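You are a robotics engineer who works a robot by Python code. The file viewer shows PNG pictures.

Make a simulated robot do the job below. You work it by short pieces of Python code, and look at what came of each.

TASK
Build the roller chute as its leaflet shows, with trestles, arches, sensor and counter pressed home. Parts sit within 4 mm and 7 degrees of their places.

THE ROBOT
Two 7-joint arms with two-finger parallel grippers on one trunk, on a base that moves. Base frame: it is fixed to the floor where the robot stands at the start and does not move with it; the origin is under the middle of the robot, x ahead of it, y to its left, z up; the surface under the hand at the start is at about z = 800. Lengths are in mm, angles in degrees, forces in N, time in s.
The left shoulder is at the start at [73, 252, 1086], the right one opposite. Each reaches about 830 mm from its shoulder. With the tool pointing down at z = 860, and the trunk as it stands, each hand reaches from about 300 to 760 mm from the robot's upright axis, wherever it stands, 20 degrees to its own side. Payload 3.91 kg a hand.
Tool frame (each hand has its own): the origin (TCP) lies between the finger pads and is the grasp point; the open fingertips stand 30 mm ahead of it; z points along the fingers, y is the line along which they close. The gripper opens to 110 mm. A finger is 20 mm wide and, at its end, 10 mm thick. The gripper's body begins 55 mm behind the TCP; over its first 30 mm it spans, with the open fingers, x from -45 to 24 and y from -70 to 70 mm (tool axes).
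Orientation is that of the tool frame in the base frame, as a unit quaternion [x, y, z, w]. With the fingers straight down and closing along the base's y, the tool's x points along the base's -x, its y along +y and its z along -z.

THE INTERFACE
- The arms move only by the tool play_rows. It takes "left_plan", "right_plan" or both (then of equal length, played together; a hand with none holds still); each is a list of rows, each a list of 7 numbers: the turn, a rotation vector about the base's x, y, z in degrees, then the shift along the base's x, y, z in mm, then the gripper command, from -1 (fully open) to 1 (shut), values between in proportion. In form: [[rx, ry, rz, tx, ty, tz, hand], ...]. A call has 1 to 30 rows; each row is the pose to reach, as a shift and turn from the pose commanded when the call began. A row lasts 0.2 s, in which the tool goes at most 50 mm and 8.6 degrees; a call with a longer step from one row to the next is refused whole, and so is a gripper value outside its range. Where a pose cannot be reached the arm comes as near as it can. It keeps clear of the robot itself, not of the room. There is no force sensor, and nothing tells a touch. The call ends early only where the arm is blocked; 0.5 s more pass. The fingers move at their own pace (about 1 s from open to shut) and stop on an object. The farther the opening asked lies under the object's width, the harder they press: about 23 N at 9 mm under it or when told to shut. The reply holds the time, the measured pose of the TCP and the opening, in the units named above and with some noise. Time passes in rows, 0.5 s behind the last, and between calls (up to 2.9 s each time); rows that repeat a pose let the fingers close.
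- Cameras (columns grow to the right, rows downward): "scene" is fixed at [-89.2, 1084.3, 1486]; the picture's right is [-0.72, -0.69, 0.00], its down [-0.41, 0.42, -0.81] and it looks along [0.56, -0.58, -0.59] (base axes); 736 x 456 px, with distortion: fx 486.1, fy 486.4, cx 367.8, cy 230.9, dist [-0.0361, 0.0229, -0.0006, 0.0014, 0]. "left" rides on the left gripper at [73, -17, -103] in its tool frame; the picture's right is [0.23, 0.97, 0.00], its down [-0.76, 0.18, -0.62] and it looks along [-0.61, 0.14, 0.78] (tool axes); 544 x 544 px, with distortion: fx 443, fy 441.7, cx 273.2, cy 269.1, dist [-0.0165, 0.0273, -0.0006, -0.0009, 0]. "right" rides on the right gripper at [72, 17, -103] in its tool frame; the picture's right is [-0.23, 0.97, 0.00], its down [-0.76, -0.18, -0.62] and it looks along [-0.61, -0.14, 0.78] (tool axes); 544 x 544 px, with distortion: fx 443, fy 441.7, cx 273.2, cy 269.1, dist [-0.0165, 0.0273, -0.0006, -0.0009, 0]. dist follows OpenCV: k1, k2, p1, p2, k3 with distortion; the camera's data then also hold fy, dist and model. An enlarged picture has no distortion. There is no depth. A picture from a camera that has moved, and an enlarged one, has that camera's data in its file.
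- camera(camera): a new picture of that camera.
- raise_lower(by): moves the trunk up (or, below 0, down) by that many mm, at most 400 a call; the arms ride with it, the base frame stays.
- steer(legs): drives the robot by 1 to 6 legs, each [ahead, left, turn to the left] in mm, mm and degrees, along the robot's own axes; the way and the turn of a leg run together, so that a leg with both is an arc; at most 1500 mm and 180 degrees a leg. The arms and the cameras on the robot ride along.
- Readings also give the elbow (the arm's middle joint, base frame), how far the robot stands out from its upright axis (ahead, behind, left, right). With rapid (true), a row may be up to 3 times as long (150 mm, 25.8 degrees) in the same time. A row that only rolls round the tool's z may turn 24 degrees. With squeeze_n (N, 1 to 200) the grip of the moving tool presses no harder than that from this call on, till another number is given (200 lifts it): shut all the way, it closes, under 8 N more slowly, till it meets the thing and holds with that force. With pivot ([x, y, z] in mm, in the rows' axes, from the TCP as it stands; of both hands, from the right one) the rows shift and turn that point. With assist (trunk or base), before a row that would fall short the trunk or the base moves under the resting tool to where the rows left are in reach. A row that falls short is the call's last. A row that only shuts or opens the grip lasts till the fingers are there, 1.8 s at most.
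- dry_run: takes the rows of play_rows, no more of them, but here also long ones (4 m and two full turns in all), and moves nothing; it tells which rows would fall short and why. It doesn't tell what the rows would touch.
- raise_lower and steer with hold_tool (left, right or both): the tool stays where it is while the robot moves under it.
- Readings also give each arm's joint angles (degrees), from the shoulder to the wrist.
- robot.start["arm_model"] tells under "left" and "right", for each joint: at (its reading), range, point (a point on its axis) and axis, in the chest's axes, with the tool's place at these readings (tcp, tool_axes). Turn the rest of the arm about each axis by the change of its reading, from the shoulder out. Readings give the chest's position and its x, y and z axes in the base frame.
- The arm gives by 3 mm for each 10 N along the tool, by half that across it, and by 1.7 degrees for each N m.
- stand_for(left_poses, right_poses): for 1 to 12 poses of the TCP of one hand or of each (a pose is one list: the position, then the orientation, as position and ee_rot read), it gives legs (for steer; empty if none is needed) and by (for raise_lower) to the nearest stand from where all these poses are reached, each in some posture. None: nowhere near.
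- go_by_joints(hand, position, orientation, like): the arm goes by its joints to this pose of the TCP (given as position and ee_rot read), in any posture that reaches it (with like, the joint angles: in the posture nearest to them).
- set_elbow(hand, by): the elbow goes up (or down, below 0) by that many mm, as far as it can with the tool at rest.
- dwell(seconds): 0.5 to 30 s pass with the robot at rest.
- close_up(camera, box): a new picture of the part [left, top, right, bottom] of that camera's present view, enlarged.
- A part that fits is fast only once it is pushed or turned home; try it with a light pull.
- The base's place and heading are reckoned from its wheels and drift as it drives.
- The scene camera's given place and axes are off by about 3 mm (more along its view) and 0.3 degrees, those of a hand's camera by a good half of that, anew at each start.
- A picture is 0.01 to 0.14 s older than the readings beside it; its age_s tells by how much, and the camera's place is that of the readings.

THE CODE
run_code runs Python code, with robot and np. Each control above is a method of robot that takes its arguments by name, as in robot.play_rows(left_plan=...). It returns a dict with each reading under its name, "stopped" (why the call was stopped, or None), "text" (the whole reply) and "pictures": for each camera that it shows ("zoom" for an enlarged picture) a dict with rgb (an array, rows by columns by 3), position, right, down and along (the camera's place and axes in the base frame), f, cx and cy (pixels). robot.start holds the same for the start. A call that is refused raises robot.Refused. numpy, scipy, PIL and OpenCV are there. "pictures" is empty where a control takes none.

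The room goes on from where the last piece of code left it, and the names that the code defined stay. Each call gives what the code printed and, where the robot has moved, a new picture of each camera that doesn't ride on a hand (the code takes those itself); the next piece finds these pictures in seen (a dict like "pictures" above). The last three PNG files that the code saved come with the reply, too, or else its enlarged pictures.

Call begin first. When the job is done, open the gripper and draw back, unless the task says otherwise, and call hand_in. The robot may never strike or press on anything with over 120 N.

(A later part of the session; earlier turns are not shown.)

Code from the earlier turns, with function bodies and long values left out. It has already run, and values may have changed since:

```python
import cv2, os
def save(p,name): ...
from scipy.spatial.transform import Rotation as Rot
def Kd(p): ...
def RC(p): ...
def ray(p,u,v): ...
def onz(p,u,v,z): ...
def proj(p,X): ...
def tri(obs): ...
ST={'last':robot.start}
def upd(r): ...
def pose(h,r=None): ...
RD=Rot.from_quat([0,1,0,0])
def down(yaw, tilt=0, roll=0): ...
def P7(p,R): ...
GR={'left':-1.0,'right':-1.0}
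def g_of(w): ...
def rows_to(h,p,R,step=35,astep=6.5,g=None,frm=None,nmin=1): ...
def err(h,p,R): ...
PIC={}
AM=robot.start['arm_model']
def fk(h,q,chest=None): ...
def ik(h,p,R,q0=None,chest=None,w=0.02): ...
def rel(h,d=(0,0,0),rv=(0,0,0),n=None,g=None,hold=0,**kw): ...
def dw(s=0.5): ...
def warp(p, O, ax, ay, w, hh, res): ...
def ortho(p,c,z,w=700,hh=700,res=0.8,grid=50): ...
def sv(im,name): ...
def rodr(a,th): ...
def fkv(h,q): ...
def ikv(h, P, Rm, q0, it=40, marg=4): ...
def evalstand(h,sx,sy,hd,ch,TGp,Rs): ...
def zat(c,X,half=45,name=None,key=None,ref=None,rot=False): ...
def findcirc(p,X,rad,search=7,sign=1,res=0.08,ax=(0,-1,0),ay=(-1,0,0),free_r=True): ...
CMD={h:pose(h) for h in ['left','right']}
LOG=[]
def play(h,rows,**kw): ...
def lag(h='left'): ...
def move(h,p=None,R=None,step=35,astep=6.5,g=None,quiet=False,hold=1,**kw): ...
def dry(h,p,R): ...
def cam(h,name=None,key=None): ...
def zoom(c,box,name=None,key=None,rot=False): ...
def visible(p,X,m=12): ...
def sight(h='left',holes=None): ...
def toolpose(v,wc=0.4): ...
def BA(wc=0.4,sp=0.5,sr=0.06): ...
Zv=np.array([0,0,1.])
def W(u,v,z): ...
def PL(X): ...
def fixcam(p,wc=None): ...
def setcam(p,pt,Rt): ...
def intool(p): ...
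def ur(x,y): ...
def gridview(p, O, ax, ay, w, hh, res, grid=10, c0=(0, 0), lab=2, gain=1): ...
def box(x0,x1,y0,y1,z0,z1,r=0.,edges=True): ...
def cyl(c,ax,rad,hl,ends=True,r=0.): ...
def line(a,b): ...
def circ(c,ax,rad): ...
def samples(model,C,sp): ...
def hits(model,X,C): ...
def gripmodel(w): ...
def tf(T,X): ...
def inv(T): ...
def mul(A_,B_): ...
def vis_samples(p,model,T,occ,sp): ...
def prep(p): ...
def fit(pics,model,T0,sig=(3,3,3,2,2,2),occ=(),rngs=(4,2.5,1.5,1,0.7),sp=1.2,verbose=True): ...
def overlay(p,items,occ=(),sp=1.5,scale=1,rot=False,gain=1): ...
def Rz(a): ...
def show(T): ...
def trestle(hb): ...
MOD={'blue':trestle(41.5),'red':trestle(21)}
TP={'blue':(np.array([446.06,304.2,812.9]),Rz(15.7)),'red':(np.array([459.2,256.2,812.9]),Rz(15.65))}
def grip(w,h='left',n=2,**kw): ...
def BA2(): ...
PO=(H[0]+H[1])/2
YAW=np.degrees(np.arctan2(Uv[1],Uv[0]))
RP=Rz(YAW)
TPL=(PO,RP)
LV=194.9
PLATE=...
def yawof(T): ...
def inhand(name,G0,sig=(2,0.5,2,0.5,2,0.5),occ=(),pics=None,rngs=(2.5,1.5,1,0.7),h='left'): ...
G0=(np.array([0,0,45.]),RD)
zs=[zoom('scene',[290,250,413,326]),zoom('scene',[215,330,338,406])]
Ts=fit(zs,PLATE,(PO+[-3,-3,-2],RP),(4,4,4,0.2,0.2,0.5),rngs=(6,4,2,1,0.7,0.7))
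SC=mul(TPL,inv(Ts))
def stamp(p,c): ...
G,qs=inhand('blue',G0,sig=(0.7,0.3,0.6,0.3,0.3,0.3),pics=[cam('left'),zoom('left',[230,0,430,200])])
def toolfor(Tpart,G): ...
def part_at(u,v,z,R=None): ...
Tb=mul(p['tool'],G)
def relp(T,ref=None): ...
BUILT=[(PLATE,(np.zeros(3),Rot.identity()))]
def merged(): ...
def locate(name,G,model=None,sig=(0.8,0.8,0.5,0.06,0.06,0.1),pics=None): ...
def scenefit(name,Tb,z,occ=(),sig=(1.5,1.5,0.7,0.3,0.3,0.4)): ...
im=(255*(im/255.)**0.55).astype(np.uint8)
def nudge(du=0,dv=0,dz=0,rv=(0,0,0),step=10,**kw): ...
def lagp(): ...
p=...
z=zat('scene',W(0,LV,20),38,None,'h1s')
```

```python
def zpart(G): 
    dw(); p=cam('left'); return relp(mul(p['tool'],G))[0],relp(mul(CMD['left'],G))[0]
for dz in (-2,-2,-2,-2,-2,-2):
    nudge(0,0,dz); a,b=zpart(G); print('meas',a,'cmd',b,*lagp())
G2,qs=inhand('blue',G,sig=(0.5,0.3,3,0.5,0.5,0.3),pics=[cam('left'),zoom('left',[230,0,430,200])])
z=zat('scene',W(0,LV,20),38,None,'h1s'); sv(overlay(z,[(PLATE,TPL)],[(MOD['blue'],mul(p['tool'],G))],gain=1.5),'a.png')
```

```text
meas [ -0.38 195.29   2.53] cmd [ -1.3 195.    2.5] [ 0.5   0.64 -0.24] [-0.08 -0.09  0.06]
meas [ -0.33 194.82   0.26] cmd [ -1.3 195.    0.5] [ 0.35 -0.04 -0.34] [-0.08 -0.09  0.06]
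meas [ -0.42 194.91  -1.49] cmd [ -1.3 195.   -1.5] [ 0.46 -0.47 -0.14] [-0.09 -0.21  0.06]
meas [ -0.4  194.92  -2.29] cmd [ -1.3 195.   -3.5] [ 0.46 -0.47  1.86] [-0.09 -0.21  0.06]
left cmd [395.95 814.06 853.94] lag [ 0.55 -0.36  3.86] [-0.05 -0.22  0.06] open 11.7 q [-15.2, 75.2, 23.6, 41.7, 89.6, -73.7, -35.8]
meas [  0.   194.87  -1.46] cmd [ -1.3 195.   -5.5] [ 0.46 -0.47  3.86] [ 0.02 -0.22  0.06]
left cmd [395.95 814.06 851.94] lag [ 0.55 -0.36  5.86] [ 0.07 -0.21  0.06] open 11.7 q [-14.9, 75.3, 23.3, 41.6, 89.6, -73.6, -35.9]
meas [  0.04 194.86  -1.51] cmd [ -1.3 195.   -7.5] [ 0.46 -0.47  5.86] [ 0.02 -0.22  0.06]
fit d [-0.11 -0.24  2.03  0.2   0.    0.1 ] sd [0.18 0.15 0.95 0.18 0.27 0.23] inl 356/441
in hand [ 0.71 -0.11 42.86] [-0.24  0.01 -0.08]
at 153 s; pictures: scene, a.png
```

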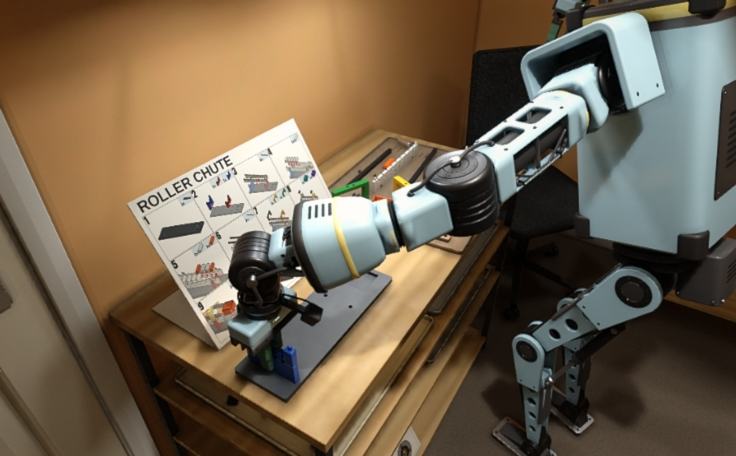

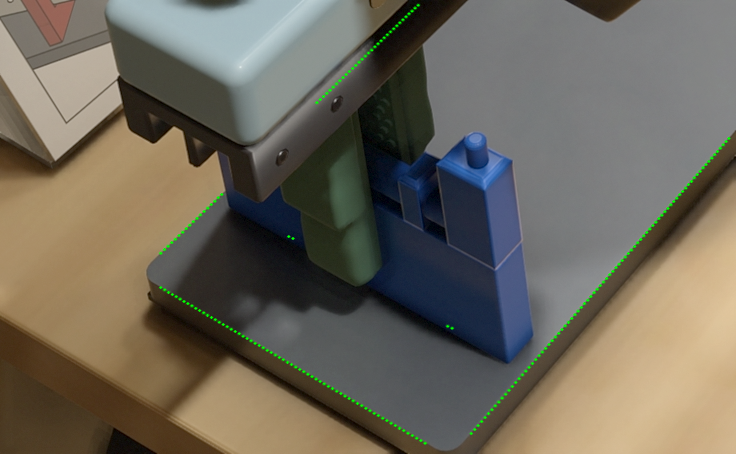

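```python
def move(h,p=None,R=None,step=35,astep=6.5,g=None,quiet=False,hold=1,warn=True,**kw):
    if R is None: R=CMD[h][1]
    if p is None: p=CMD[h][0]
    while True:
        rows=rows_to(h,p,R,step,astep,g,frm=CMD[h]); n=len(rows)
        r=play(h,(rows+[rows[-1]]*hold)[:30],**kw)
        if r['stopped'] or n<=30: break
    e,a=lag(h); LOG.append((h,CMD[h][0],e,a))
    if not quiet or (warn and (np.linalg.norm(e)>3 or np.linalg.norm(a)>1)): print(h,'cmd',CMD[h][0],'lag',e,a,'open',r[h+'_opening'],'q',r[h+'_joint angles'])
    if r['stopped']: raise RuntimeError('stopped')
    return r
def nudge(du=0,dv=0,dz=0,rv=(0,0,0),step=10,**kw):
    p,R=CMD['left']; return move('left',p+RP.apply([du,dv,dz]),Rot.from_rotvec(RP.apply(rv),degrees=True)*R,step=step,quiet=True,warn=False,**kw)
def steps(dzs,G):
    for dz in dzs:
        nudge(0,0,dz,step=3); a,b=zpart(G); print('meas',a,'cmd',b,*lagp())
nudge(0.8,0,0)
steps((-2,-2,10,2,2),G)
G2,qs=inhand('blue',G,sig=(0.5,0.3,3,0.5,0.5,0.3),pics=[cam('left'),zoom('left',[230,0,430,200])])
z=zat('scene',W(0,LV,20),38,None,'h1s'); sv(overlay(z,[(PLATE,TPL)],[(MOD['blue'],mul(p['tool'],G))],gain=1.5),'a.png')
```

```text
meas [  0.05 194.88  -1.48] cmd [ -0.5 195.   -9.5] [-0.24 -0.49  7.86] [ 0.03 -0.11  0.06]
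meas [  0.08 194.87  -1.48] cmd [ -0.5 195.  -11.5] [-0.24 -0.49  9.86] [ 0.03 -0.11  0.06]
meas [ -0.05 194.96  -1.51] cmd [ -0.5 195.   -1.5] [-0.24 -0.49 -0.14] [ 0.02 -0.22  0.06]
meas [ -0.05 194.95  -0.68] cmd [ -0.5 195.    0.5] [-0.24 -0.49 -2.14] [ 0.02 -0.22  0.06]
meas [  0.04 194.88  -1.47] cmd [ -0.5 195.    2.5] [-0.34 -0.47 -4.14] [-0.09 -0.21  0.06]
fit d [-0.12 -0.25  2.05  0.2   0.    0.12] sd [0.18 0.15 0.95 0.18 0.27 0.22] inl 356/442
in hand [ 0.71 -0.12 42.85] [-0.25  0.01 -0.09]
at 159 s; pictures: scene, a.png
```

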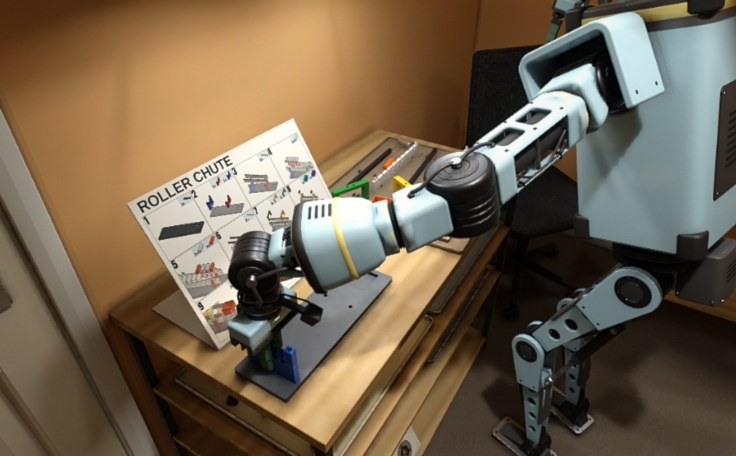

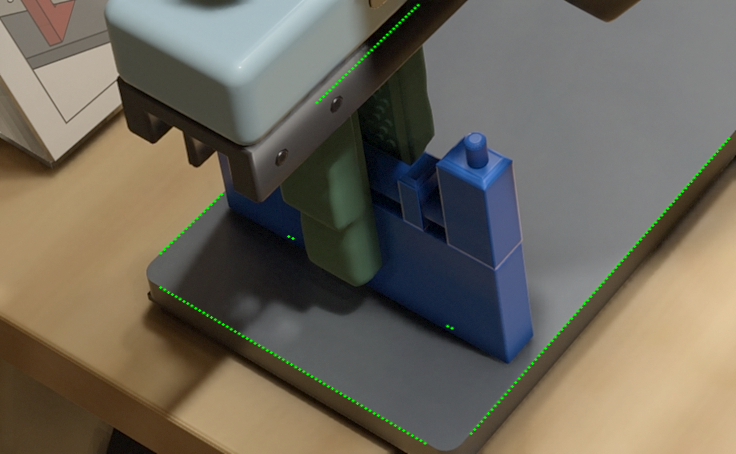

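```python
nudge(0,0,-4); grip(32); nudge(0,0,75,step=25)
TP['blue']=part_at(0,LV,0)
T=TP['red']; g=T[0]+[0,0,37.5]; Rg=down(yawof(T))
move('left',[470,400,930],down(YAW),quiet=True)
print(dry('left',g+[0,0,65],Rg))
move('left',g+[0,0,65],Rg); dw(); p=cam('left',None,'g1')
T1=fit([p],MOD['red'],T,(2,2,0.3,0.05,0.05,0.5),rngs=(2.5,1.5,1,0.7)); print(show(T1))
move('left',g+[0,0,25],Rg,step=20); dw(); p=cam('left',None,'g2')
T2=fit([p],MOD['red'],T,(2,2,1,0.05,0.05,0.5),rngs=(2.5,1.5,1,0.7)); print(show(T2))
sv(np.hstack([overlay(PIC['g1'],[(MOD['red'],T1)]),overlay(p,[(MOD['red'],T2)])]),'a.png')
```

```text
opening 32.5
every row is in reach
left cmd [459.49 256.02 914.93] lag [-0.39  0.68  0.57] [ 0.05 -0.34  0.05] open 32.5 q [-49.8, 115.8, 39.7, 138.9, 72.5, -63.4, 97.3]
fit d [-0.16  1.45 -0.    0.   -0.    0.17] sd [0.28 0.1  0.3  0.05 0.05 0.15] inl 302/449
pos [458.95 257.38 812.42] ypr [15.64  0.05 -0.07]
left cmd [459.49 256.02 874.93] lag [ 0.71 -0.02  0.47] [ 0.05 -0.34  0.05] open 32.5 q [-51.9, 120.5, 34.1, 136.2, 66.4, -56.6, 101.7]
fit d [ 0.42  0.7   0.11  0.   -0.    0.05] sd [0.21 0.12 0.77 0.05 0.05 0.15] inl 306/420
pos [459.71 256.81 812.54] ypr [15.52  0.05 -0.07]
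at 168 s; pictures: scene, a.png
```

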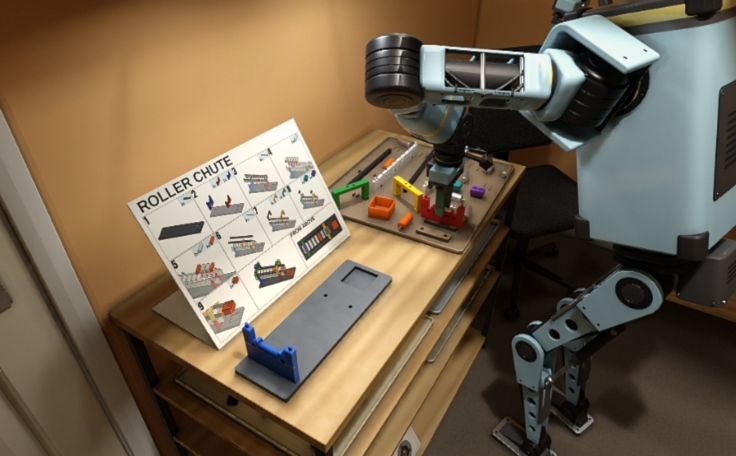

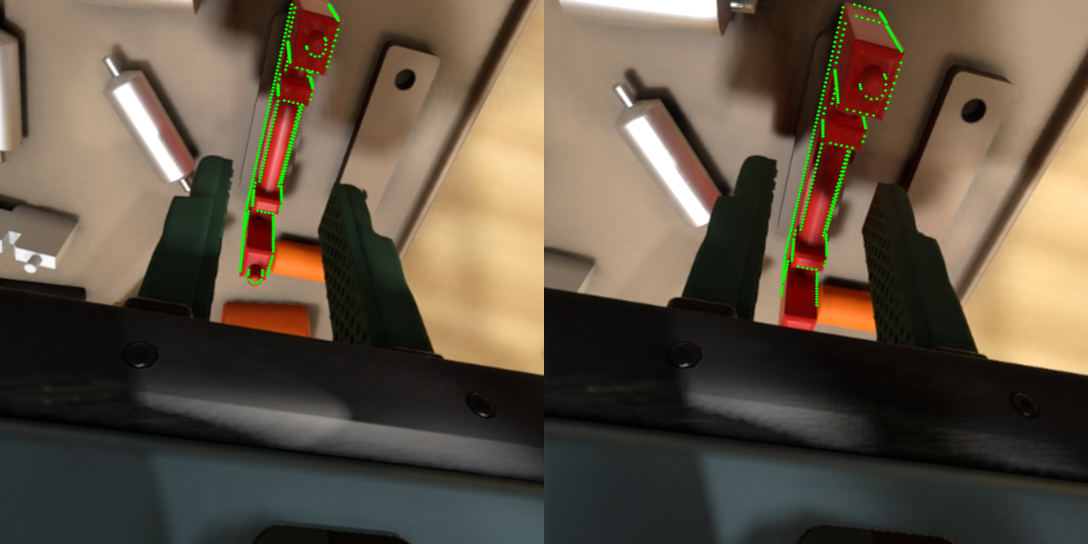

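```python
grip(24)
g=np.array([459.5,256.8,812.6+37.5]); Rg=down(15.55)
move('left',g,Rg,step=12); grip(0,n=3); dw()
move('left',g+[0,0,6],Rg,step=3,quiet=True); move('left',g+[0,0,45],Rg,step=15); dw()
G,qs=inhand('red',(np.array([0,0,37.]),RD),sig=(0.7,0.3,1,0.3,0.3,0.3),pics=[cam('left'),zoom('left',[230,0,430,200])])
move('left',[470,400,900],down(YAW),quiet=True)
move('left',*toolfor(part_at(0,0,40),G),quiet=True)
move('left',*toolfor(part_at(0,0,13),G),step=15); dw()
r_,p=locate('red',G); z=zat('scene',W(0,0,25),38,None,'h1s')
Tb=mul(p['tool'],G); T=scenefit('red',Tb,z)
sv(overlay(p,[(MOD['red'],Tb),(PLATE,TPL)]),'a.png'); sv(overlay(z,[(MOD['red'],Tb),(PLATE,TPL)],[(gripmodel(12),p['tool'])],sp=2.5,gain=1.3),'b.png')
```

```text
opening 23.6
left cmd [459.5 256.8 850.1] lag [0.6 0.  0.4] [ 0.03 -0.23 -0.04] open 23.6 q [-55.4, 124.7, 30.9, 132.9, 62.2, -51.4, 105.3]
opening 10.7
left cmd [459.5 256.8 895.1] lag [ 0.1  0.5 -0.3] [ 0.05 -0.34 -0.04] open 10.7 q [-46.1, 121.7, 30.2, 137.4, 69.7, -55.4, 101.1]
fit d [-0.99  0.09  0.37 -0.07  0.01 -0.04] sd [0.2  0.16 0.76 0.21 0.24 0.22] inl 279/406
in hand [ 0.99  0.09 36.63] [0.07 0.01 0.04]
left cmd [439.22 623.89 864.18] lag [-0.52 -0.19 -0.48] [-0.28 -0.15  0.16] open 10.7 q [-30.2, 59.8, 44.3, 96.7, 69.7, -84.4, 5.3]
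fit d [ 0.34  0.02 -0.02 -0.01 -0.    0.03] sd [0.14 0.22 0.24 0.06 0.06 0.06] inl 259/273
by readings [ 0.41 -0.09 12.77] [-0.26 -0.2   0.23] | by hand cam [ 0.06 -0.12 12.79] [-0.25 -0.2   0.2 ]
fit d [ 0.57 -1.35  0.3   0.02  0.01  0.11] sd [0.42 0.55 0.63 0.27 0.23 0.26] inl 169/251
by scene [ 0.98 -1.44 13.08] [-0.25 -0.2   0.33]
at 179 s; pictures: scene, a.png, b.png
```

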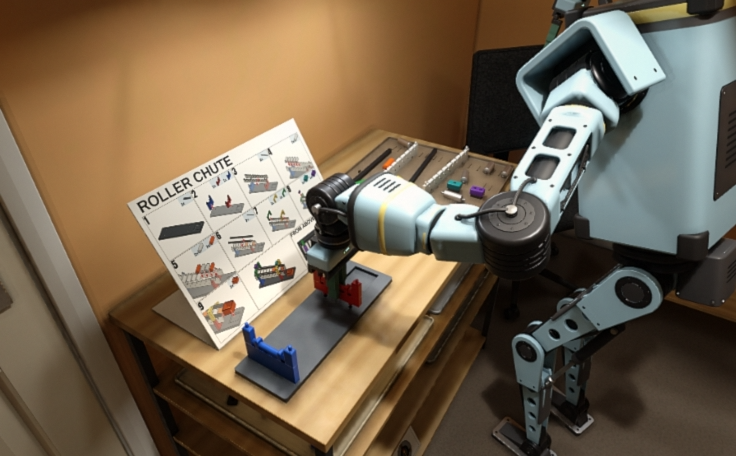

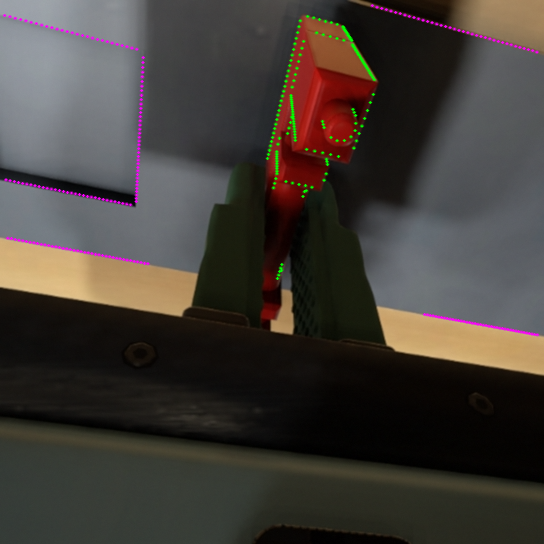

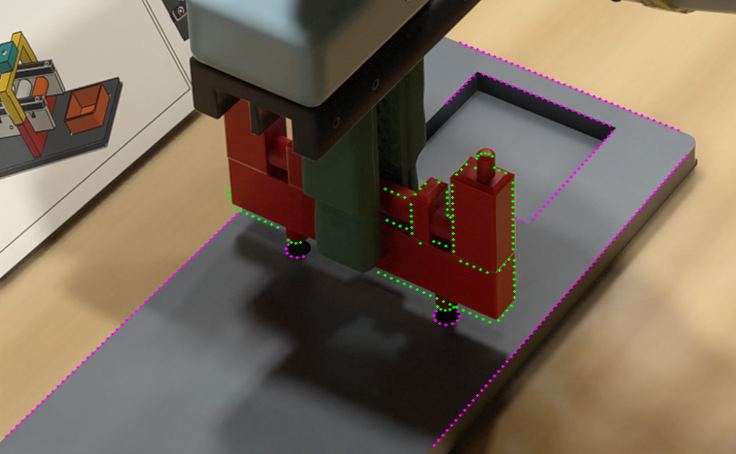

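```python
steps((-4,-3,-3,-3),G)
a,b=zpart(G)
if a[2]-b[2]<2:
    steps((-3,-3,-3,-2,9.5,4),G)
z=zat('scene',W(0,0,20),38,'a.png','h1s')
```

```text
meas [0.56 0.13 8.77] cmd [0. 0. 9.] [ 0.82  0.55 -1.68] [-0.31 -0.08  0.16]
meas [ 0.63 -0.01  6.41] cmd [0. 0. 6.] [0.31 0.56 0.62] [-0.32 -0.2   0.16]
meas [ 0.31 -0.04  2.96] cmd [0. 0. 3.] [-0.27  0.28  0.02] [-0.31 -0.08  0.16]
meas [0.27 0.28 0.17] cmd [0. 0. 0.] [-0.61 -0.37  0.52] [-0.31 -0.08  0.16]
meas [ 0.05 -0.95 -0.86] cmd [ 0.  0. -3.] [-0.03 -1.    2.42] [-0.08 -0.11  0.16]
meas [ 0.04 -0.96 -0.9 ] cmd [ 0.  0. -6.] [-0.03 -1.    5.32] [ 0.03 -0.12  0.16]
meas [ 0.03 -0.95 -0.89] cmd [ 0.  0. -9.] [-0.03 -1.    8.32] [ 0.03 -0.12  0.05]
meas [ 0.47 -0.52 -0.44] cmd [  0.   0. -11.] [-0.05 -1.1  10.32] [ 0.03 -0.12  0.05]
meas [ 0.41 -0.35 -1.16] cmd [ 0.   0.  -1.5] [-0.03 -1.    0.82] [-0.08 -0.11  0.05]
meas [ 0.68 -0.51 -0.77] cmd [0.  0.  2.5] [-0.01 -0.91 -2.98] [-0.32 -0.2   0.28]
at 191 s; pictures: scene, a.png
```

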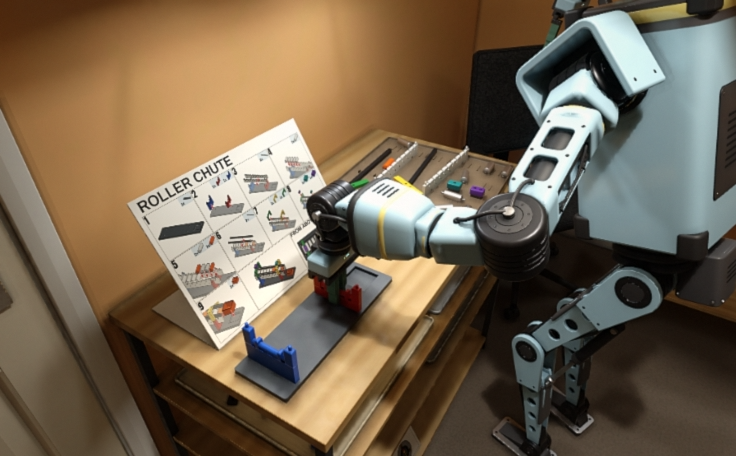

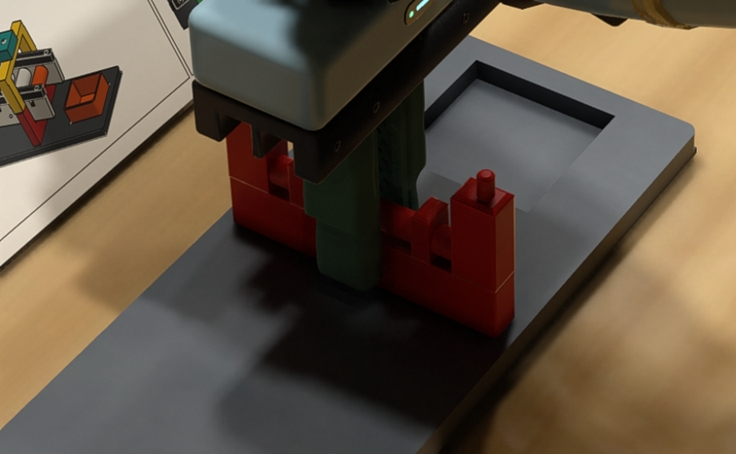

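```python
nudge(0,0,-3.3); grip(32); nudge(0,0,90,step=25); grip(110)
TP['red']=part_at(0,0,0)
move('left',[520,380,970],down(12),quiet=True)
for p_,R_ in [([560,130,950],down(5,-10)),([570,0,930],down(0,-10)),([680,160,930],down(0,-10))]: print(dry('left',p_,R_))
move('left',[560,130,950],down(5,-10)); dw(); p=cam('left','l.png','ra1')
print(ST['last']['left_elbow'])
```

```text
opening 32.1
opening 109.5
every row is in reach
left hand would fall short: row 4 (row 4: joint 1, 2 at its end (1 is at the shoulder); short by 80.0 mm and 3.0 degrees; another posture of the arm reaches the last pose; with assist the robot looks for a place from which the rows are in reach)
every row is in reach
left cmd [560. 130. 950.] lag [-0.3  1.4 -0.5] [-0.35 -0.01  0.26] open 109.5 q [-48.7, 144.0, 50.7, 124.0, 80.1, -60.0, 99.6]
[492.2, 389.2, 1294.2]
at 200 s; pictures: scene, l.png
```

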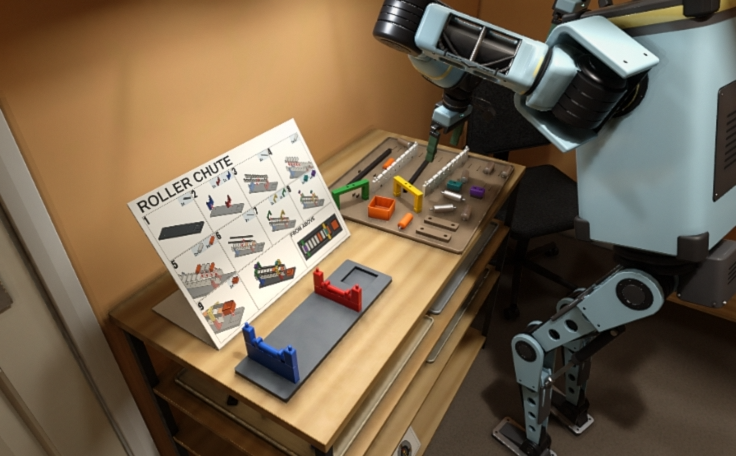

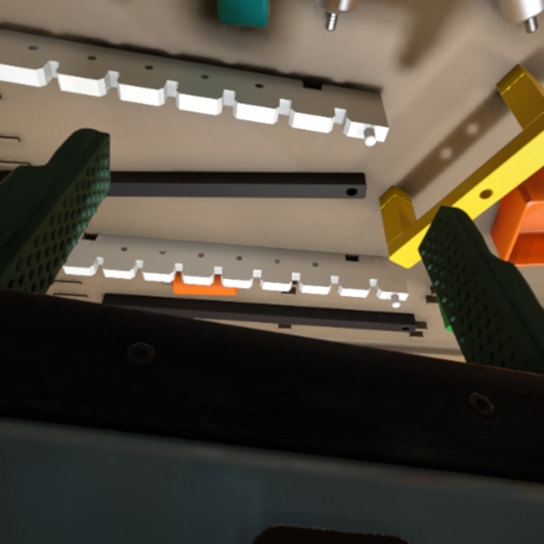

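```python
def chest(): return np.array(ST['last']['chest position']),np.array(ST['last']['chest axes']).T
rng=np.random.default_rng(0)
def sols(p,R,h='left',n=150,marg=4,ch=None):
    cp,ca=ch or chest(); rg=np.array(AM[h]['range']); q0=rng.uniform(rg[:,0]+10,rg[:,1]-10,(n,7))
    P=np.tile((np.array(p,float)-cp)@ca,(n,1)); Rm=np.tile(ca.T@R.as_matrix(),(n,1,1))
    q,e,ps=ikv(h,P,Rm,q0,it=50,marg=marg); k=e<1
    el=ps[k,3]@ca.T+cp; return q[k],el
def summ(name,p,R):
    q,el=sols(p,R); k=q[:,5]<0; q=q[k]; el=el[k]
    print(name,len(q))
    for fam,m in (('A',q[:,2]>0),('B',q[:,2]<=0)):
        if m.sum():
            qq=q[m]; ee=el[m]; o=np.argsort(ee[:,2])
            print('  ',fam,qq[o[0]].round(),ee[o[0]].round(),'..',qq[o[-1]].round(),ee[o[-1]].round())
summ('railA',[585,60,850],down(-80)); summ('railB',[700,140,850],down(-76)); summ('r7',[465,-75,835],down(-75))
summ('railplace',W(0,97,70),down(YAW-90)); summ('roll1',W(0,210,110),down(YAW)); summ('roll9',W(0,-10,90),down(YAW)); summ('mid',[500,350,950],down(-78))
```

```text
railA 32
   B [  56.   18.  -48.  100.   41. -110.  -20.] [419. 306. 956.] .. [ 125.   11. -143.  100.  103.  -40.    2.] [ 527.  255. 1272.]
railB 43
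   A [  56.  -18.   16.   78.  -25. -109.  -80.] [401. 129. 964.] .. [  56.  -19.   18.   78.  -27. -109.  -82.] [401. 123. 966.]
   B [  57.   10.  -23.   78.   23. -110.  -48.] [431. 269. 961.] .. [ 120.   20. -141.   78.  116.  -48.  -26.] [ 528.  303. 1238.]
r7 25
   B [  55.    3.  -65.  101.   36. -111.    6.] [403. 215. 939.] .. [ 129.  -18. -143.  101.  109.  -31.   31.] [ 483.   91. 1285.]
railplace 52
   A [  58.   31.   83.   79.  -37. -110. -167.] [396. 421. 993.] .. [ 145.   52.  127.   79. -145.  -39. -166.] [ 393.  506. 1297.]
   B [ 166.  124. -128.   79.   60.  -97. -107.] [ 163.  546. 1053.] .. [ -27.  124.  -52.   79. -160.  -36. -156.] [ 367.  520. 1305.]
roll1 69
   A [  39.   59.   68.   43.   -1. -104.  -60.] [ 299.  539. 1068.] .. [ 136.   67.  127.   43. -149.  -62.  -71.] [ 344.  549. 1235.]
   B [ 166.  106. -132.   43.   71.  -89.  -38.] [ 219.  575. 1130.] .. [ -37.  111.  -50.   43. -160.  -61.  -67.] [ 331.  555. 1241.]
roll9 68
   A [  69.   13.   83.  102.  -53. -111.  -86.] [ 458.  320. 1001.] .. [ 160.   44.  130.  102. -160.  -24.  -61.] [ 387.  474. 1364.]
   B [ 166.  128. -131.  102.   60. -104.    2.] [ 149.  533. 1033.] .. [ -6. 128. -49. 102. 160. -24. -28.] [ 333.  510. 1364.]
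mid 49
   A [  21.   62.    0.  131.   69. -109.  -33.] [ 272.  537. 1048.] .. [ 147.  -11.  143.  131. -100.  -35. -167.] [ 467.  170. 1388.]
   B [  21.   63.   -0.  131.   70. -109.  -33.] [ 272.  538. 1051.] .. [-11. 143. -11. 131. 108. -25. -31.] [ 383.  433. 1414.]
at 200 s; pictures: none, as the robot has not moved
```

```python
r=move('left',[540,330,960],down(-20)); print(r['left_elbow'])
def elbow(by):
    r=upd(robot.set_elbow(hand='left',by=by)); print(r['stopped'],r['left_joint angles'],r['left_elbow'],*lag()); return r
elbow(1090-r['left_elbow'][2])
print(dry('left',[570,0,930],down(0,-10))); print(dry('left',[585,60,850],down(-80)))
```

```text
left cmd [540. 330. 960.] lag [-1.3  1.   0.3] [-0.09  0.13  0.08] open 109.5 q [-30.8, 108.0, 33.4, 124.4, 89.9, -68.7, 33.8]
[345.4, 547.9, 1261.9]
None [-58.5, 101.9, 65.5, 124.2, 85.5, -78.4, 33.4] [332.1, 554.5, 1211.4] [-1.1  1.  -1.4] [-0.21  0.15  0.19]
left hand would fall short: row 4 (row 4: joint 1, 2 at its end (1 is at the shoulder); short by 78.0 mm and 5.0 degrees; another posture of the arm reaches the last pose; with assist the robot looks for a place from which the rows are in reach)
left hand would fall short: row 4 (row 4: joint 1, 2 at its end (1 is at the shoulder); short by 59.0 mm and 12.0 degrees; another posture of the arm reaches the last pose; with assist the robot looks for a place from which the rows are in reach)
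at 203 s; pictures: scene
```

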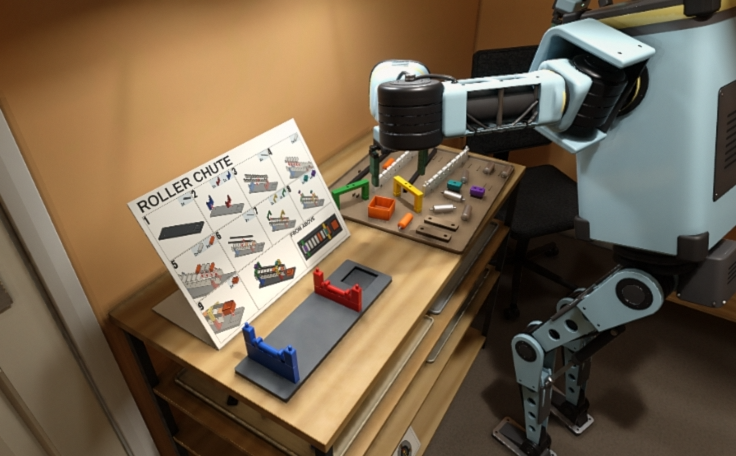

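```python
r=move('left',[470,520,970],down(-20)); print(r['left_elbow'])
elbow(1040-r['left_elbow'][2])
print(dry('left',[570,0,930],down(0,-10))); print(dry('left',[585,60,850],down(-80)))
```

```text
left cmd [470. 520. 970.] lag [0.3 0.7 0.3] [-0.23  0.04  0.19] open 109.5 q [-46.9, 69.7, 66.4, 117.8, 82.6, -92.2, -3.6]
[165.4, 577.2, 1153.1]
None [-6.2, 56.5, 44.9, 117.9, 68.6, -115.1, -9.5] [185.0, 543.4, 1038.5] [0.3 0.5 0.1] [-0.36 -0.05  0.3 ]
every row is in reach
every row is in reach
at 207 s; pictures: scene
```

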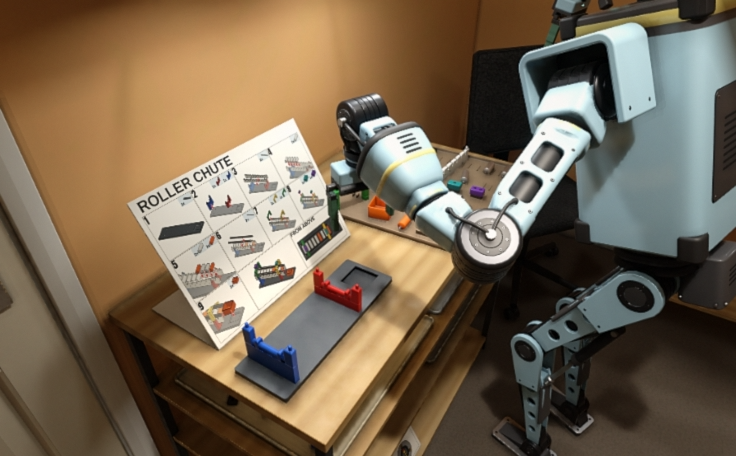

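```python
r=move('left',[540,300,960],down(-10)); print(r['left_elbow'])
r=move('left',[500,40,920],down(5,-25)); print(r['left_elbow']); dw(); p=cam('left','l.png','ra2')
r=move('left',[600,50,990],down(0,10)); print(r['left_elbow']); dw(); p=cam('left','a.png','ra3')
```

```text
left cmd [540. 300. 960.] lag [-1.2  0.4  0.3] [-0.35 -0.08  0.13] open 109.5 q [-22.5, 119.2, 23.8, 126.6, 94.9, -59.4, 49.1]
[378.7, 514.3, 1302.1]
left cmd [500.  40. 920.] lag [ 8.3 50.3  8.6] [ 0.33  4.74 -2.65] open 109.5 q [-66.8, 147.2, 65.9, 134.0, 57.9, -81.0, 116.5]
[515.6, 369.7, 1207.5]
left cmd [600.  50. 990.] lag [ 8.4 51.6  8.2] [-1.49  4.72 -2.52] open 109.5 q [-60.2, 146.8, 73.1, 95.1, 111.4, -83.4, 62.1]
[511.7, 370.3, 1245.4]
at 213 s; pictures: scene, l.png, a.png
```

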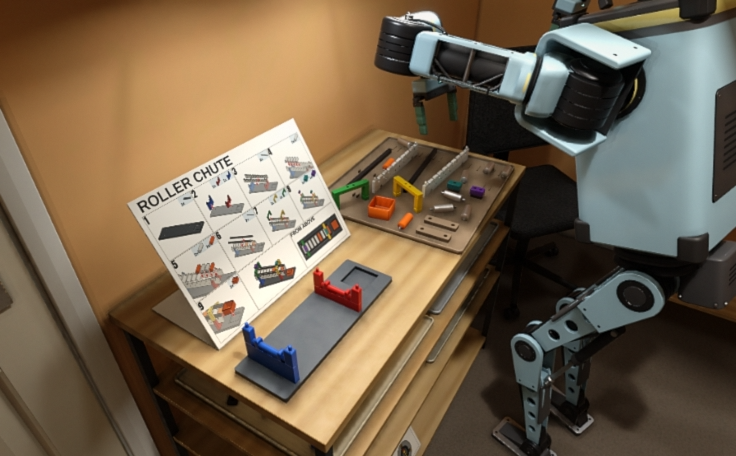

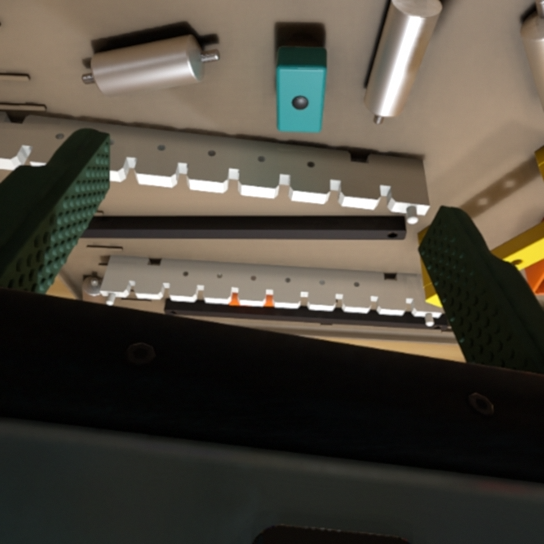

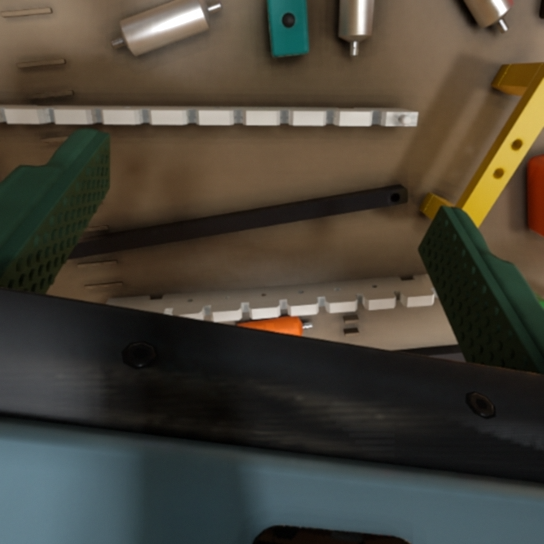

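```python
print(ST['last']['text'][:600])
CMD['left']=pose('left')
def play(h,rows,check=True,**kw):
    if check and (np.abs(np.array(rows)[:,3:6]).max()>12 or np.abs(np.array(rows)[:,:3]).max()>3):
        t=robot.dry_run(**{h+'_plan':rows})['text']
        if 'every row is in reach' not in t: raise RuntimeError('dry: '+t)
    r=upd(robot.play_rows(**{h+'_plan':rows},**kw)); GR[h]=rows[-1][6]; ST['play']=r['text']
    p0,R0_=CMD[h]; l=rows[-1]
    CMD[h]=(p0+np.array(l[3:6]),Rot.from_rotvec(l[:3],degrees=True)*R0_)
    if r['stopped'] or 'short' in r['text']:
        print('STOPPED:',r['stopped'],r['text'][:400]); print('cmd was',CMD[h][0],'now',pose(h)[0]); CMD[h]=pose(h); r['stopped']=r['stopped'] or 'short'
    return r
def path(h,wps,step=40,astep=7,g=None,dryonly=False,**kw):
    # several waypoints in one call
    p0,R0_=CMD[h]; rows=[]; cur=(p0,R0_); g=GR[h] if g is None else g
    for p,R in wps:
        for r_ in rows_to(h,p,R,step,astep,g,frm=cur):
            pp=cur[0]+r_[3:6]; RR=Rot.from_rotvec(r_[:3],degrees=True)*cur[1]
            rows.append([*map(float,(RR*R0_.inv()).as_rotvec(degrees=True)),*map(float,pp-p0),g])
        cur=(np.array(p,float),R)
    if len(rows)<30: rows.append(rows[-1])
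    if dryonly: return robot.dry_run(**{h+'_plan':rows})['text']
    r=play(h,rows,**kw); e,a=lag(h); LOG.append((h,CMD[h][0],e,a))
    print(h,'cmd',CMD[h][0],'lag',e,a,'open',r[h+'_opening'],'q',r[h+'_joint angles'],'elbow',r[h+'_elbow'])
    if r['stopped']: raise RuntimeError('stopped')
    return r
for k in ('ra2','ra3'): setcam(PIC[k],*toolpose(dict(PIC[k],position=PIC[k]['raw'][0],right=PIC[k]['raw'][1][0],down=PIC[k]['raw'][1][1],along=PIC[k]['raw'][1][2]),0))
A=PIC['ra2'];B=PIC['ra3'];C=PIC['ra1']
print(tri([(A,412,220),(B,408,122),(C,370,142)]))
print(tri([(A,430,322),(C,396,304)]),tri([(A,111,301),(PIC['t2'],169,265)]))
print(tri([(PIC['t1'],212,163),(PIC['t2'],107,93)]))
print(ik('left',np.array([600,50,950.]),down(0),[110,20,-100,90,80,-80,30]))
```

```text
time_s: 213.4
left_position: [608.1, 101.7, 997.8]
left_ee_rot: [0.023, 0.991, -0.011, -0.128]
left_opening: 109.5
left_joint angles: [-60.2, 146.7, 73.1, 95.2, 111.4, -83.3, 62.2]
left_elbow: [510.4, 369.2, 1242.5]
right_position: [477.8, -241.4, 1159.9]
right_ee_rot: [-0.027, 0.996, 0.003, 0.089]
right_opening: 110.0
right_joint angles: [134.7, 52.0, -88.5, 127.2, 105.8, -93.2, 66.0]
right_elbow: [318.4, -520.9, 1297.8]
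trunk travel left (down, up): [-455.0, 59.0]
robot x, y, heading: [124.4, 3.7, -7.1]
stands out: [571.0, 280.0, 485.0, 560.0]
chest position: [152.3, 1.1, 1205.7]
chest axes:
(array([574.65, 179.31, 846.33]), [0.3, 0.49, 0.4])
(array([688.19, 258.96, 843.73]), [0.28, 0.28]) (array([737.92,   9.78, 849.82]), [2.02, 2.02])
(array([613.17, -72.86, 843.86]), [0.38, 0.38])
(array([108.  ,  29.08, -97.91, 102.39,  86.63, -81.78,  80.85]), np.float64(0.009914349615220797))
at 213 s; pictures: none, as the robot has not moved
```

```python
a=np.array([574.65,179.31,844.5]); b=np.array([613.17,-72.86,844.5]); c=(a+b)/2; d=(a-b)/np.linalg.norm(a-b); nrm=np.cross(Zv,d); print(c,d,nrm)
zA=zoom('left',[230,20,430,220],None,'ra3z')
im1=gridview(A,c+4*nrm+65*d+[0,0,-20],-d,Zv,1100,400,0.14,5,(-65,-20),2,1)
im2=gridview(zA,c+80*d+[0,0,-8],-d,-nrm,1100,200,0.14,5,(-80,0),2,1.2)
sv(np.vstack([im1,im2]),'a.png')
zoom('scene',[405,135,505,197],'b.png','sc_rail')
```

```text
[593.91  53.23 844.5 ] [-0.15  0.99  0.  ] [-0.99 -0.15  0.  ]
at 213 s; pictures: a.png, b.png
```

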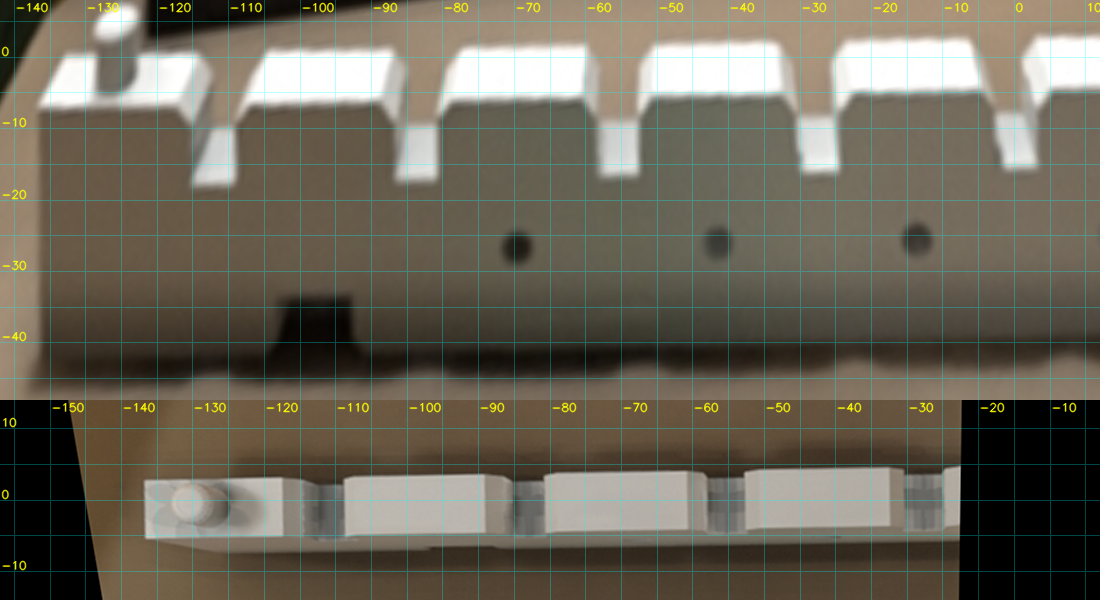

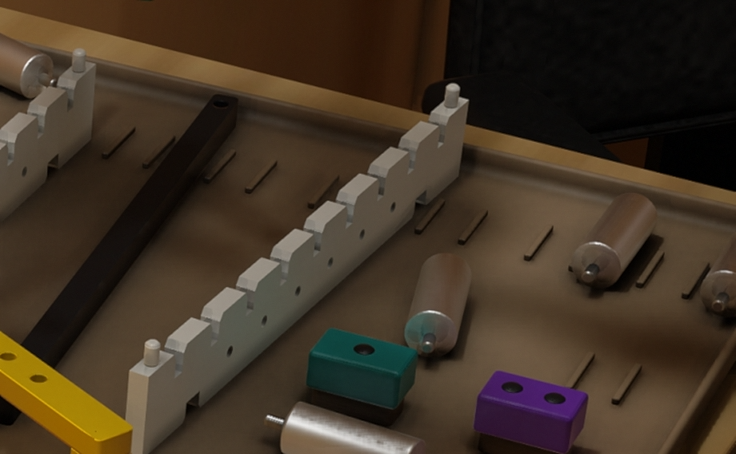

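```python
def railmodel(Lh=136.5,Hr=35,sd=11,sw=3,ch=2,nw=5.2,nd=8.5,nc=1.5,px=127.3,pr=2.5,ph=8.5):
    pts=[(-Lh,0)]
    for c in (-98,98): pts+=[(c-nw-nc,0),(c-nw,nc*1.5),(c-nw,nd),(c+nw,nd),(c+nw,nc*1.5),(c+nw+nc,0)]
    pts+=[(Lh,0),(Lh,Hr)]
    for k in range(4,-5,-1):
        c=28*k; pts+=[(c+sw+ch,Hr),(c+sw,Hr-3),(c+sw,Hr-sd),(c-sw,Hr-sd),(c-sw,Hr-3),(c-sw-ch,Hr)]
    pts+=[(-Lh,Hr)]; m=[]
    for i in range(len(pts)):
        (x0,z0),(x1,z1)=pts[i],pts[(i+1)%len(pts)]
        for y in (-4,4): m.append(line((x0,y,z0),(x1,y,z1)))
        if z0 in (Hr,Hr-sd) or abs(x0)==Lh: m.append(line((x0,-4,z0),(x0,4,z0)))
    e=0.12; B_=lambda x0,x1,z0,z1: box(x0+e,x1-e,-4+e,4-e,z0,z1,edges=False)
    m+=[B_(-Lh,Lh,nd+e,Hr-sd-e),B_(-Lh,-98-nw-nc,e,nd+1),B_(-98+nw+nc,98-nw-nc,e,nd+1),B_(98+nw+nc,Lh,e,nd+1)]
    xs=[-Lh-sw]+[28*k for k in range(-4,5)]+[Lh+sw]
    for x0,x1 in zip(xs[:-1],xs[1:]): m+=[B_(x0+sw,x1-sw,Hr-sd-1,Hr-3),B_(x0+sw+ch*(x0>-Lh),x1-sw-ch*(x1<Lh),Hr-4,Hr-e)]
    m+=[cyl((s_*px,0,Hr+ph/2),2,pr,ph/2,True,1.2) for s_ in (-1,1)]
    m+=[circ((x,y,Hr-20),1,2.1) for x in (-70,-42,-14,14,42,70) for y in (-4,4)]
    return m
MOD['rail']=railmodel()
TP['railA']=(np.array([595,53.3,802.8]),Rz(99.3))
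TP['railA']=fit([A,B,C,zA],MOD['rail'],TP['railA'],(3,3,3,1,1,1),rngs=(3,2,1.2,0.8,0.8)); print(show(TP['railA']))
TP['railB']=(np.array([712,134.5,802.8]),Rz(101))
TP['railB']=fit([A,B,C],MOD['rail'],TP['railB'],(3,3,1,1,0.5,2),rngs=(5,3,2,1.2,0.8,0.8)); print(show(TP['railB']))
it=[(MOD['rail'],TP['railA']),(MOD['rail'],TP['railB'])]
sv(np.vstack([overlay(A,it,scale=2,sp=2)[200:700],overlay(B,it,scale=2,sp=2)[180:680]]),'a.png')
```

```text
fit d [-0.47  0.3   1.75  0.14  0.14  0.37] sd [0.07 0.08 0.14 0.14 0.11 0.04] inl 2223/3299
pos [594.78  52.79 804.55] ypr [99.67  0.14  0.14]
fit d [-2.82 -3.8   1.15 -0.13 -0.07  3.23] sd [0.11 0.29 0.24 0.37 0.18 0.2 ] inl 1111/2354
pos [716.26 132.45 803.95] ypr [104.23  -0.07  -0.13]
at 213 s; pictures: a.png
```

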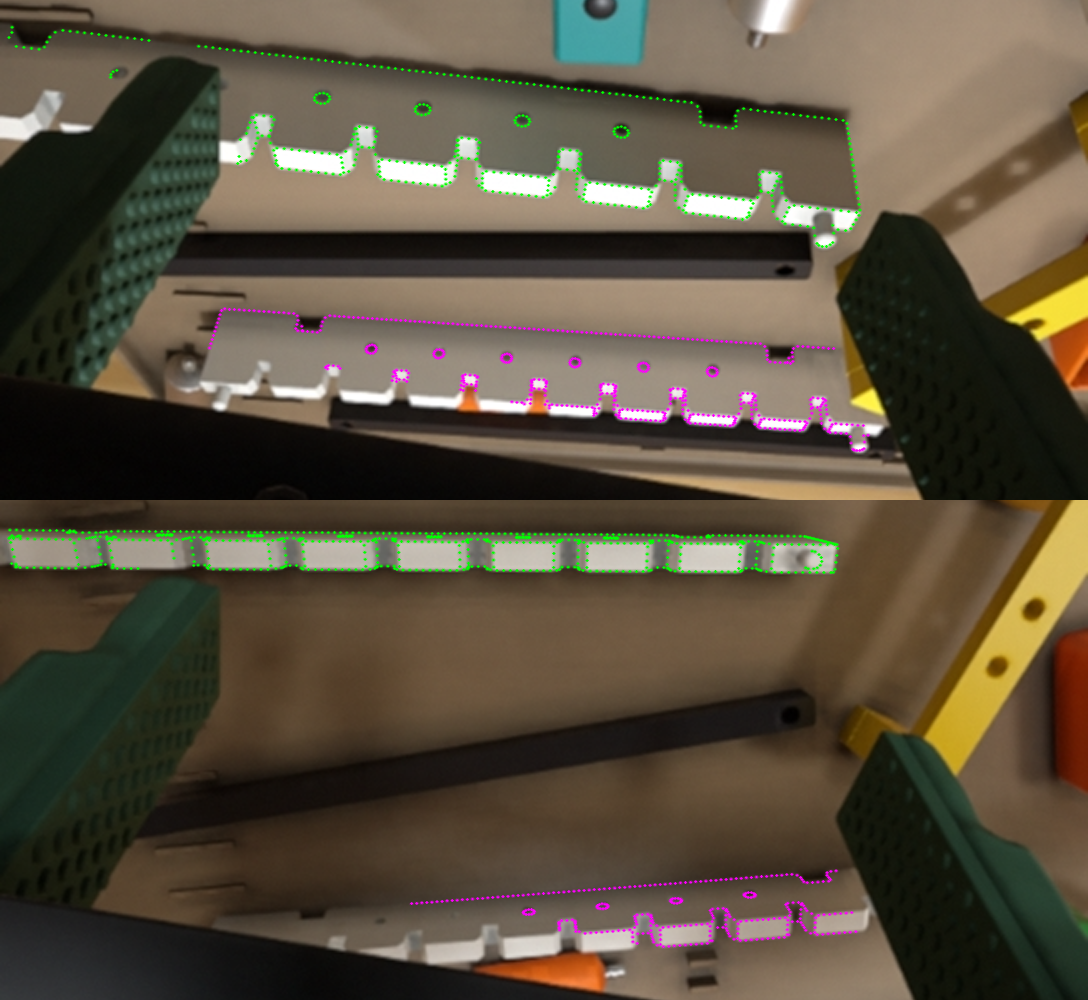

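```python
path('left',[([540,300,980],down(-10)),([470,520,970],down(-40))])
gA=TP['railA'][0]+[0,0,38]; RA=down(yawof(TP['railA'])-180)
print(path('left',[(gA+[0,0,110],RA)],dryonly=True))
print(path('left',[(gA+[0,0,110],RA),(gA,RA)],dryonly=True))
elbow(1050-ST['last']['left_elbow'][2])
print(path('left',[(gA+[0,0,110],RA)],dryonly=True))
```

```text
left cmd [470. 520. 970.] lag [-1.  -1.5 -0.1] [-0.11  0.04  0.12] open 109.5 q [-40.4, 68.6, 61.8, 118.2, 80.8, -94.8, -23.7] elbow [164.8, 576.4, 1139.1]
left hand would fall short: row 13, 14 (row 13: joint 1, 2 at its end (1 is at the shoulder); short by 26.0 mm and 2.0 degrees; another posture of the arm reaches the last pose; with assist the robot looks for a place from which the rows are in reach)
left hand would fall short: row 13, 14, 15, 16, 17 (row 13: joint 1, 2 at its end (1 is at the shoulder); short by 26.0 mm and 2.0 degrees; another posture of the arm reaches the last pose; with assist the robot looks for a place from which the rows are in reach)
None [-12.3, 59.6, 46.9, 118.3, 71.6, -110.6, -27.5] [176.5, 554.4, 1061.5] [-1.  -1.4  0.1] [-0.    0.    0.23]
left hand would fall short: row 13, 14 (row 13: joint 1, 2 at its end (1 is at the shoulder); short by 26.0 mm and 2.0 degrees; another posture of the arm reaches the last pose; with assist the robot looks for a place from which the rows are in reach)
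at 218 s; pictures: scene
```

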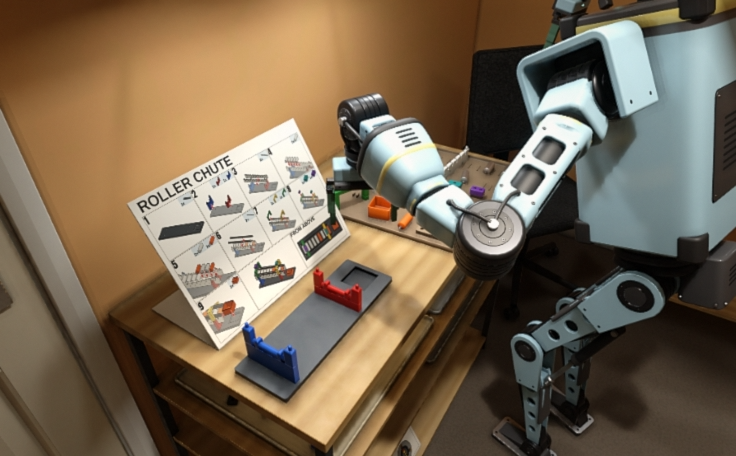

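```python
def jsim(q1,h='left',n=7):
    q0=np.array(ST['last'][h+'_joint angles'])
    for t in np.linspace(0,1,n):
        P,R,pts=fk(h,q0+(q1-q0)*t); print('  tcp',P.round(),'z',R[:,2].round(2),'x',R[:,0].round(2),'elbow',pts[3].round())
def byj(p,R,like,h='left'):
    r=upd(robot.go_by_joints(hand=h,position=[float(x) for x in p],orientation=[float(x) for x in R.as_quat()],like=[float(x) for x in like]))
    CMD[h]=(np.array(p,float),R); e,a=lag(h); print(r['stopped'],'lag',e,a,r[h+'_joint angles'],r[h+'_elbow'])
    if r['stopped'] or np.linalg.norm(e)>4: CMD[h]=pose(h); raise RuntimeError(r['text'])
    return r
q1,e=ik('left',gA+[0,0,130],RA,[95,25,-85,100,80,-90,0]); print(q1,e); jsim(q1)
```

```text
[ 99.31  29.93 -83.06 104.51  81.59 -93.85   0.6 ] 0.0008787890360575386
  tcp [469. 518. 970.] z [ 0. -0. -1.] x [-0.77  0.64 -0.  ] elbow [ 179.  553. 1061.]
  tcp [509. 436. 926.] z [-0.01 -0.21 -0.98] x [-0.74  0.66 -0.13] elbow [ 222.  528. 1015.]
  tcp [551. 333. 912.] z [-0.04 -0.35 -0.94] x [-0.66  0.71 -0.24] elbow [283. 496. 988.]
  tcp [579. 227. 923.] z [-0.09 -0.4  -0.91] x [-0.54  0.79 -0.29] elbow [354. 460. 987.]
  tcp [589. 135. 945.] z [-0.13 -0.36 -0.92] x [-0.39  0.88 -0.28] elbow [ 424.  421. 1015.]
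  tcp [587.  73. 963.] z [-0.11 -0.21 -0.97] x [-0.25  0.95 -0.18] elbow [ 481.  384. 1070.]
  tcp [595.  53. 973.] z [ 0.  0. -1.] x [-0.17  0.99 -0.  ] elbow [ 517.  351. 1146.]
at 218 s; pictures: none, as the robot has not moved
```

```python
move('left',[480,480,1030],down(-45))
q1,e=ik('left',gA+[0,0,170],RA,[105,25,-90,100,85,-95,0]); print(q1,e); jsim(q1,n=5)
byj(gA+[0,0,170],RA,q1)
grip(26)
r=move('left',gA+[0,0,60],RA); dw(); p=cam('left',None,'g1')
T1=fit([p],MOD['rail'],TP['railA'],(2,2,0.5,0.1,0.1,0.5),rngs=(2.5,1.5,1,0.7)); print(show(T1))
sv(overlay(p,[(MOD['rail'],T1)],scale=1.3,sp=2),'a.png')
```

```text
left cmd [ 480.  480. 1030.] lag [-0.5 -1.7  0.1] [ 0.47 -0.07 -0.03] open 109.5 q [-19.3, 70.7, 54.3, 123.2, 84.1, -109.5, -19.8]
[106.62  30.23 -85.55 104.76  88.2  -93.48   1.24] 0.0012441603582143143
  tcp [ 478.  478. 1029.] z [ 0.    0.01 -1.  ] x [-0.71  0.71  0.  ] elbow [ 202.  574. 1120.]
  tcp [516. 389. 965.] z [-0.03 -0.3  -0.95] x [-0.72  0.67 -0.19] elbow [ 247.  541. 1041.]
  tcp [566. 242. 959.] z [-0.12 -0.45 -0.88] x [-0.58  0.75 -0.31] elbow [ 348.  484. 1011.]
  tcp [581. 106. 990.] z [-0.17 -0.34 -0.93] x [-0.34  0.9  -0.27] elbow [ 458.  416. 1062.]
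  tcp [ 595.   53. 1013.] z [ 0.  0. -1.] x [-0.17  0.99 -0.  ] elbow [ 520.  352. 1185.]
None lag [-0.18  0.41 -0.85] [-0.1   0.24 -0.01] [106.7, 30.1, -85.1, 104.7, 88.3, -93.9, 1.4] [519.5, 349.9, 1185.3]
opening 25.9
left cmd [594.78  52.79 902.55] lag [ 0.22  0.01 -0.45] [-0.09  0.07 -0.01] open 25.9 q [97.5, 29.5, -92.6, 101.9, 77.7, -83.8, 0.1]
fit d [-0.13 -0.73  0.16  0.02  0.    0.16] sd [0.25 0.1  0.42 0.1  0.1  0.12] inl 395/553
pos [595.52  52.79 804.7 ] ypr [99.82  0.14  0.16]
at 227 s; pictures: scene, a.png
```

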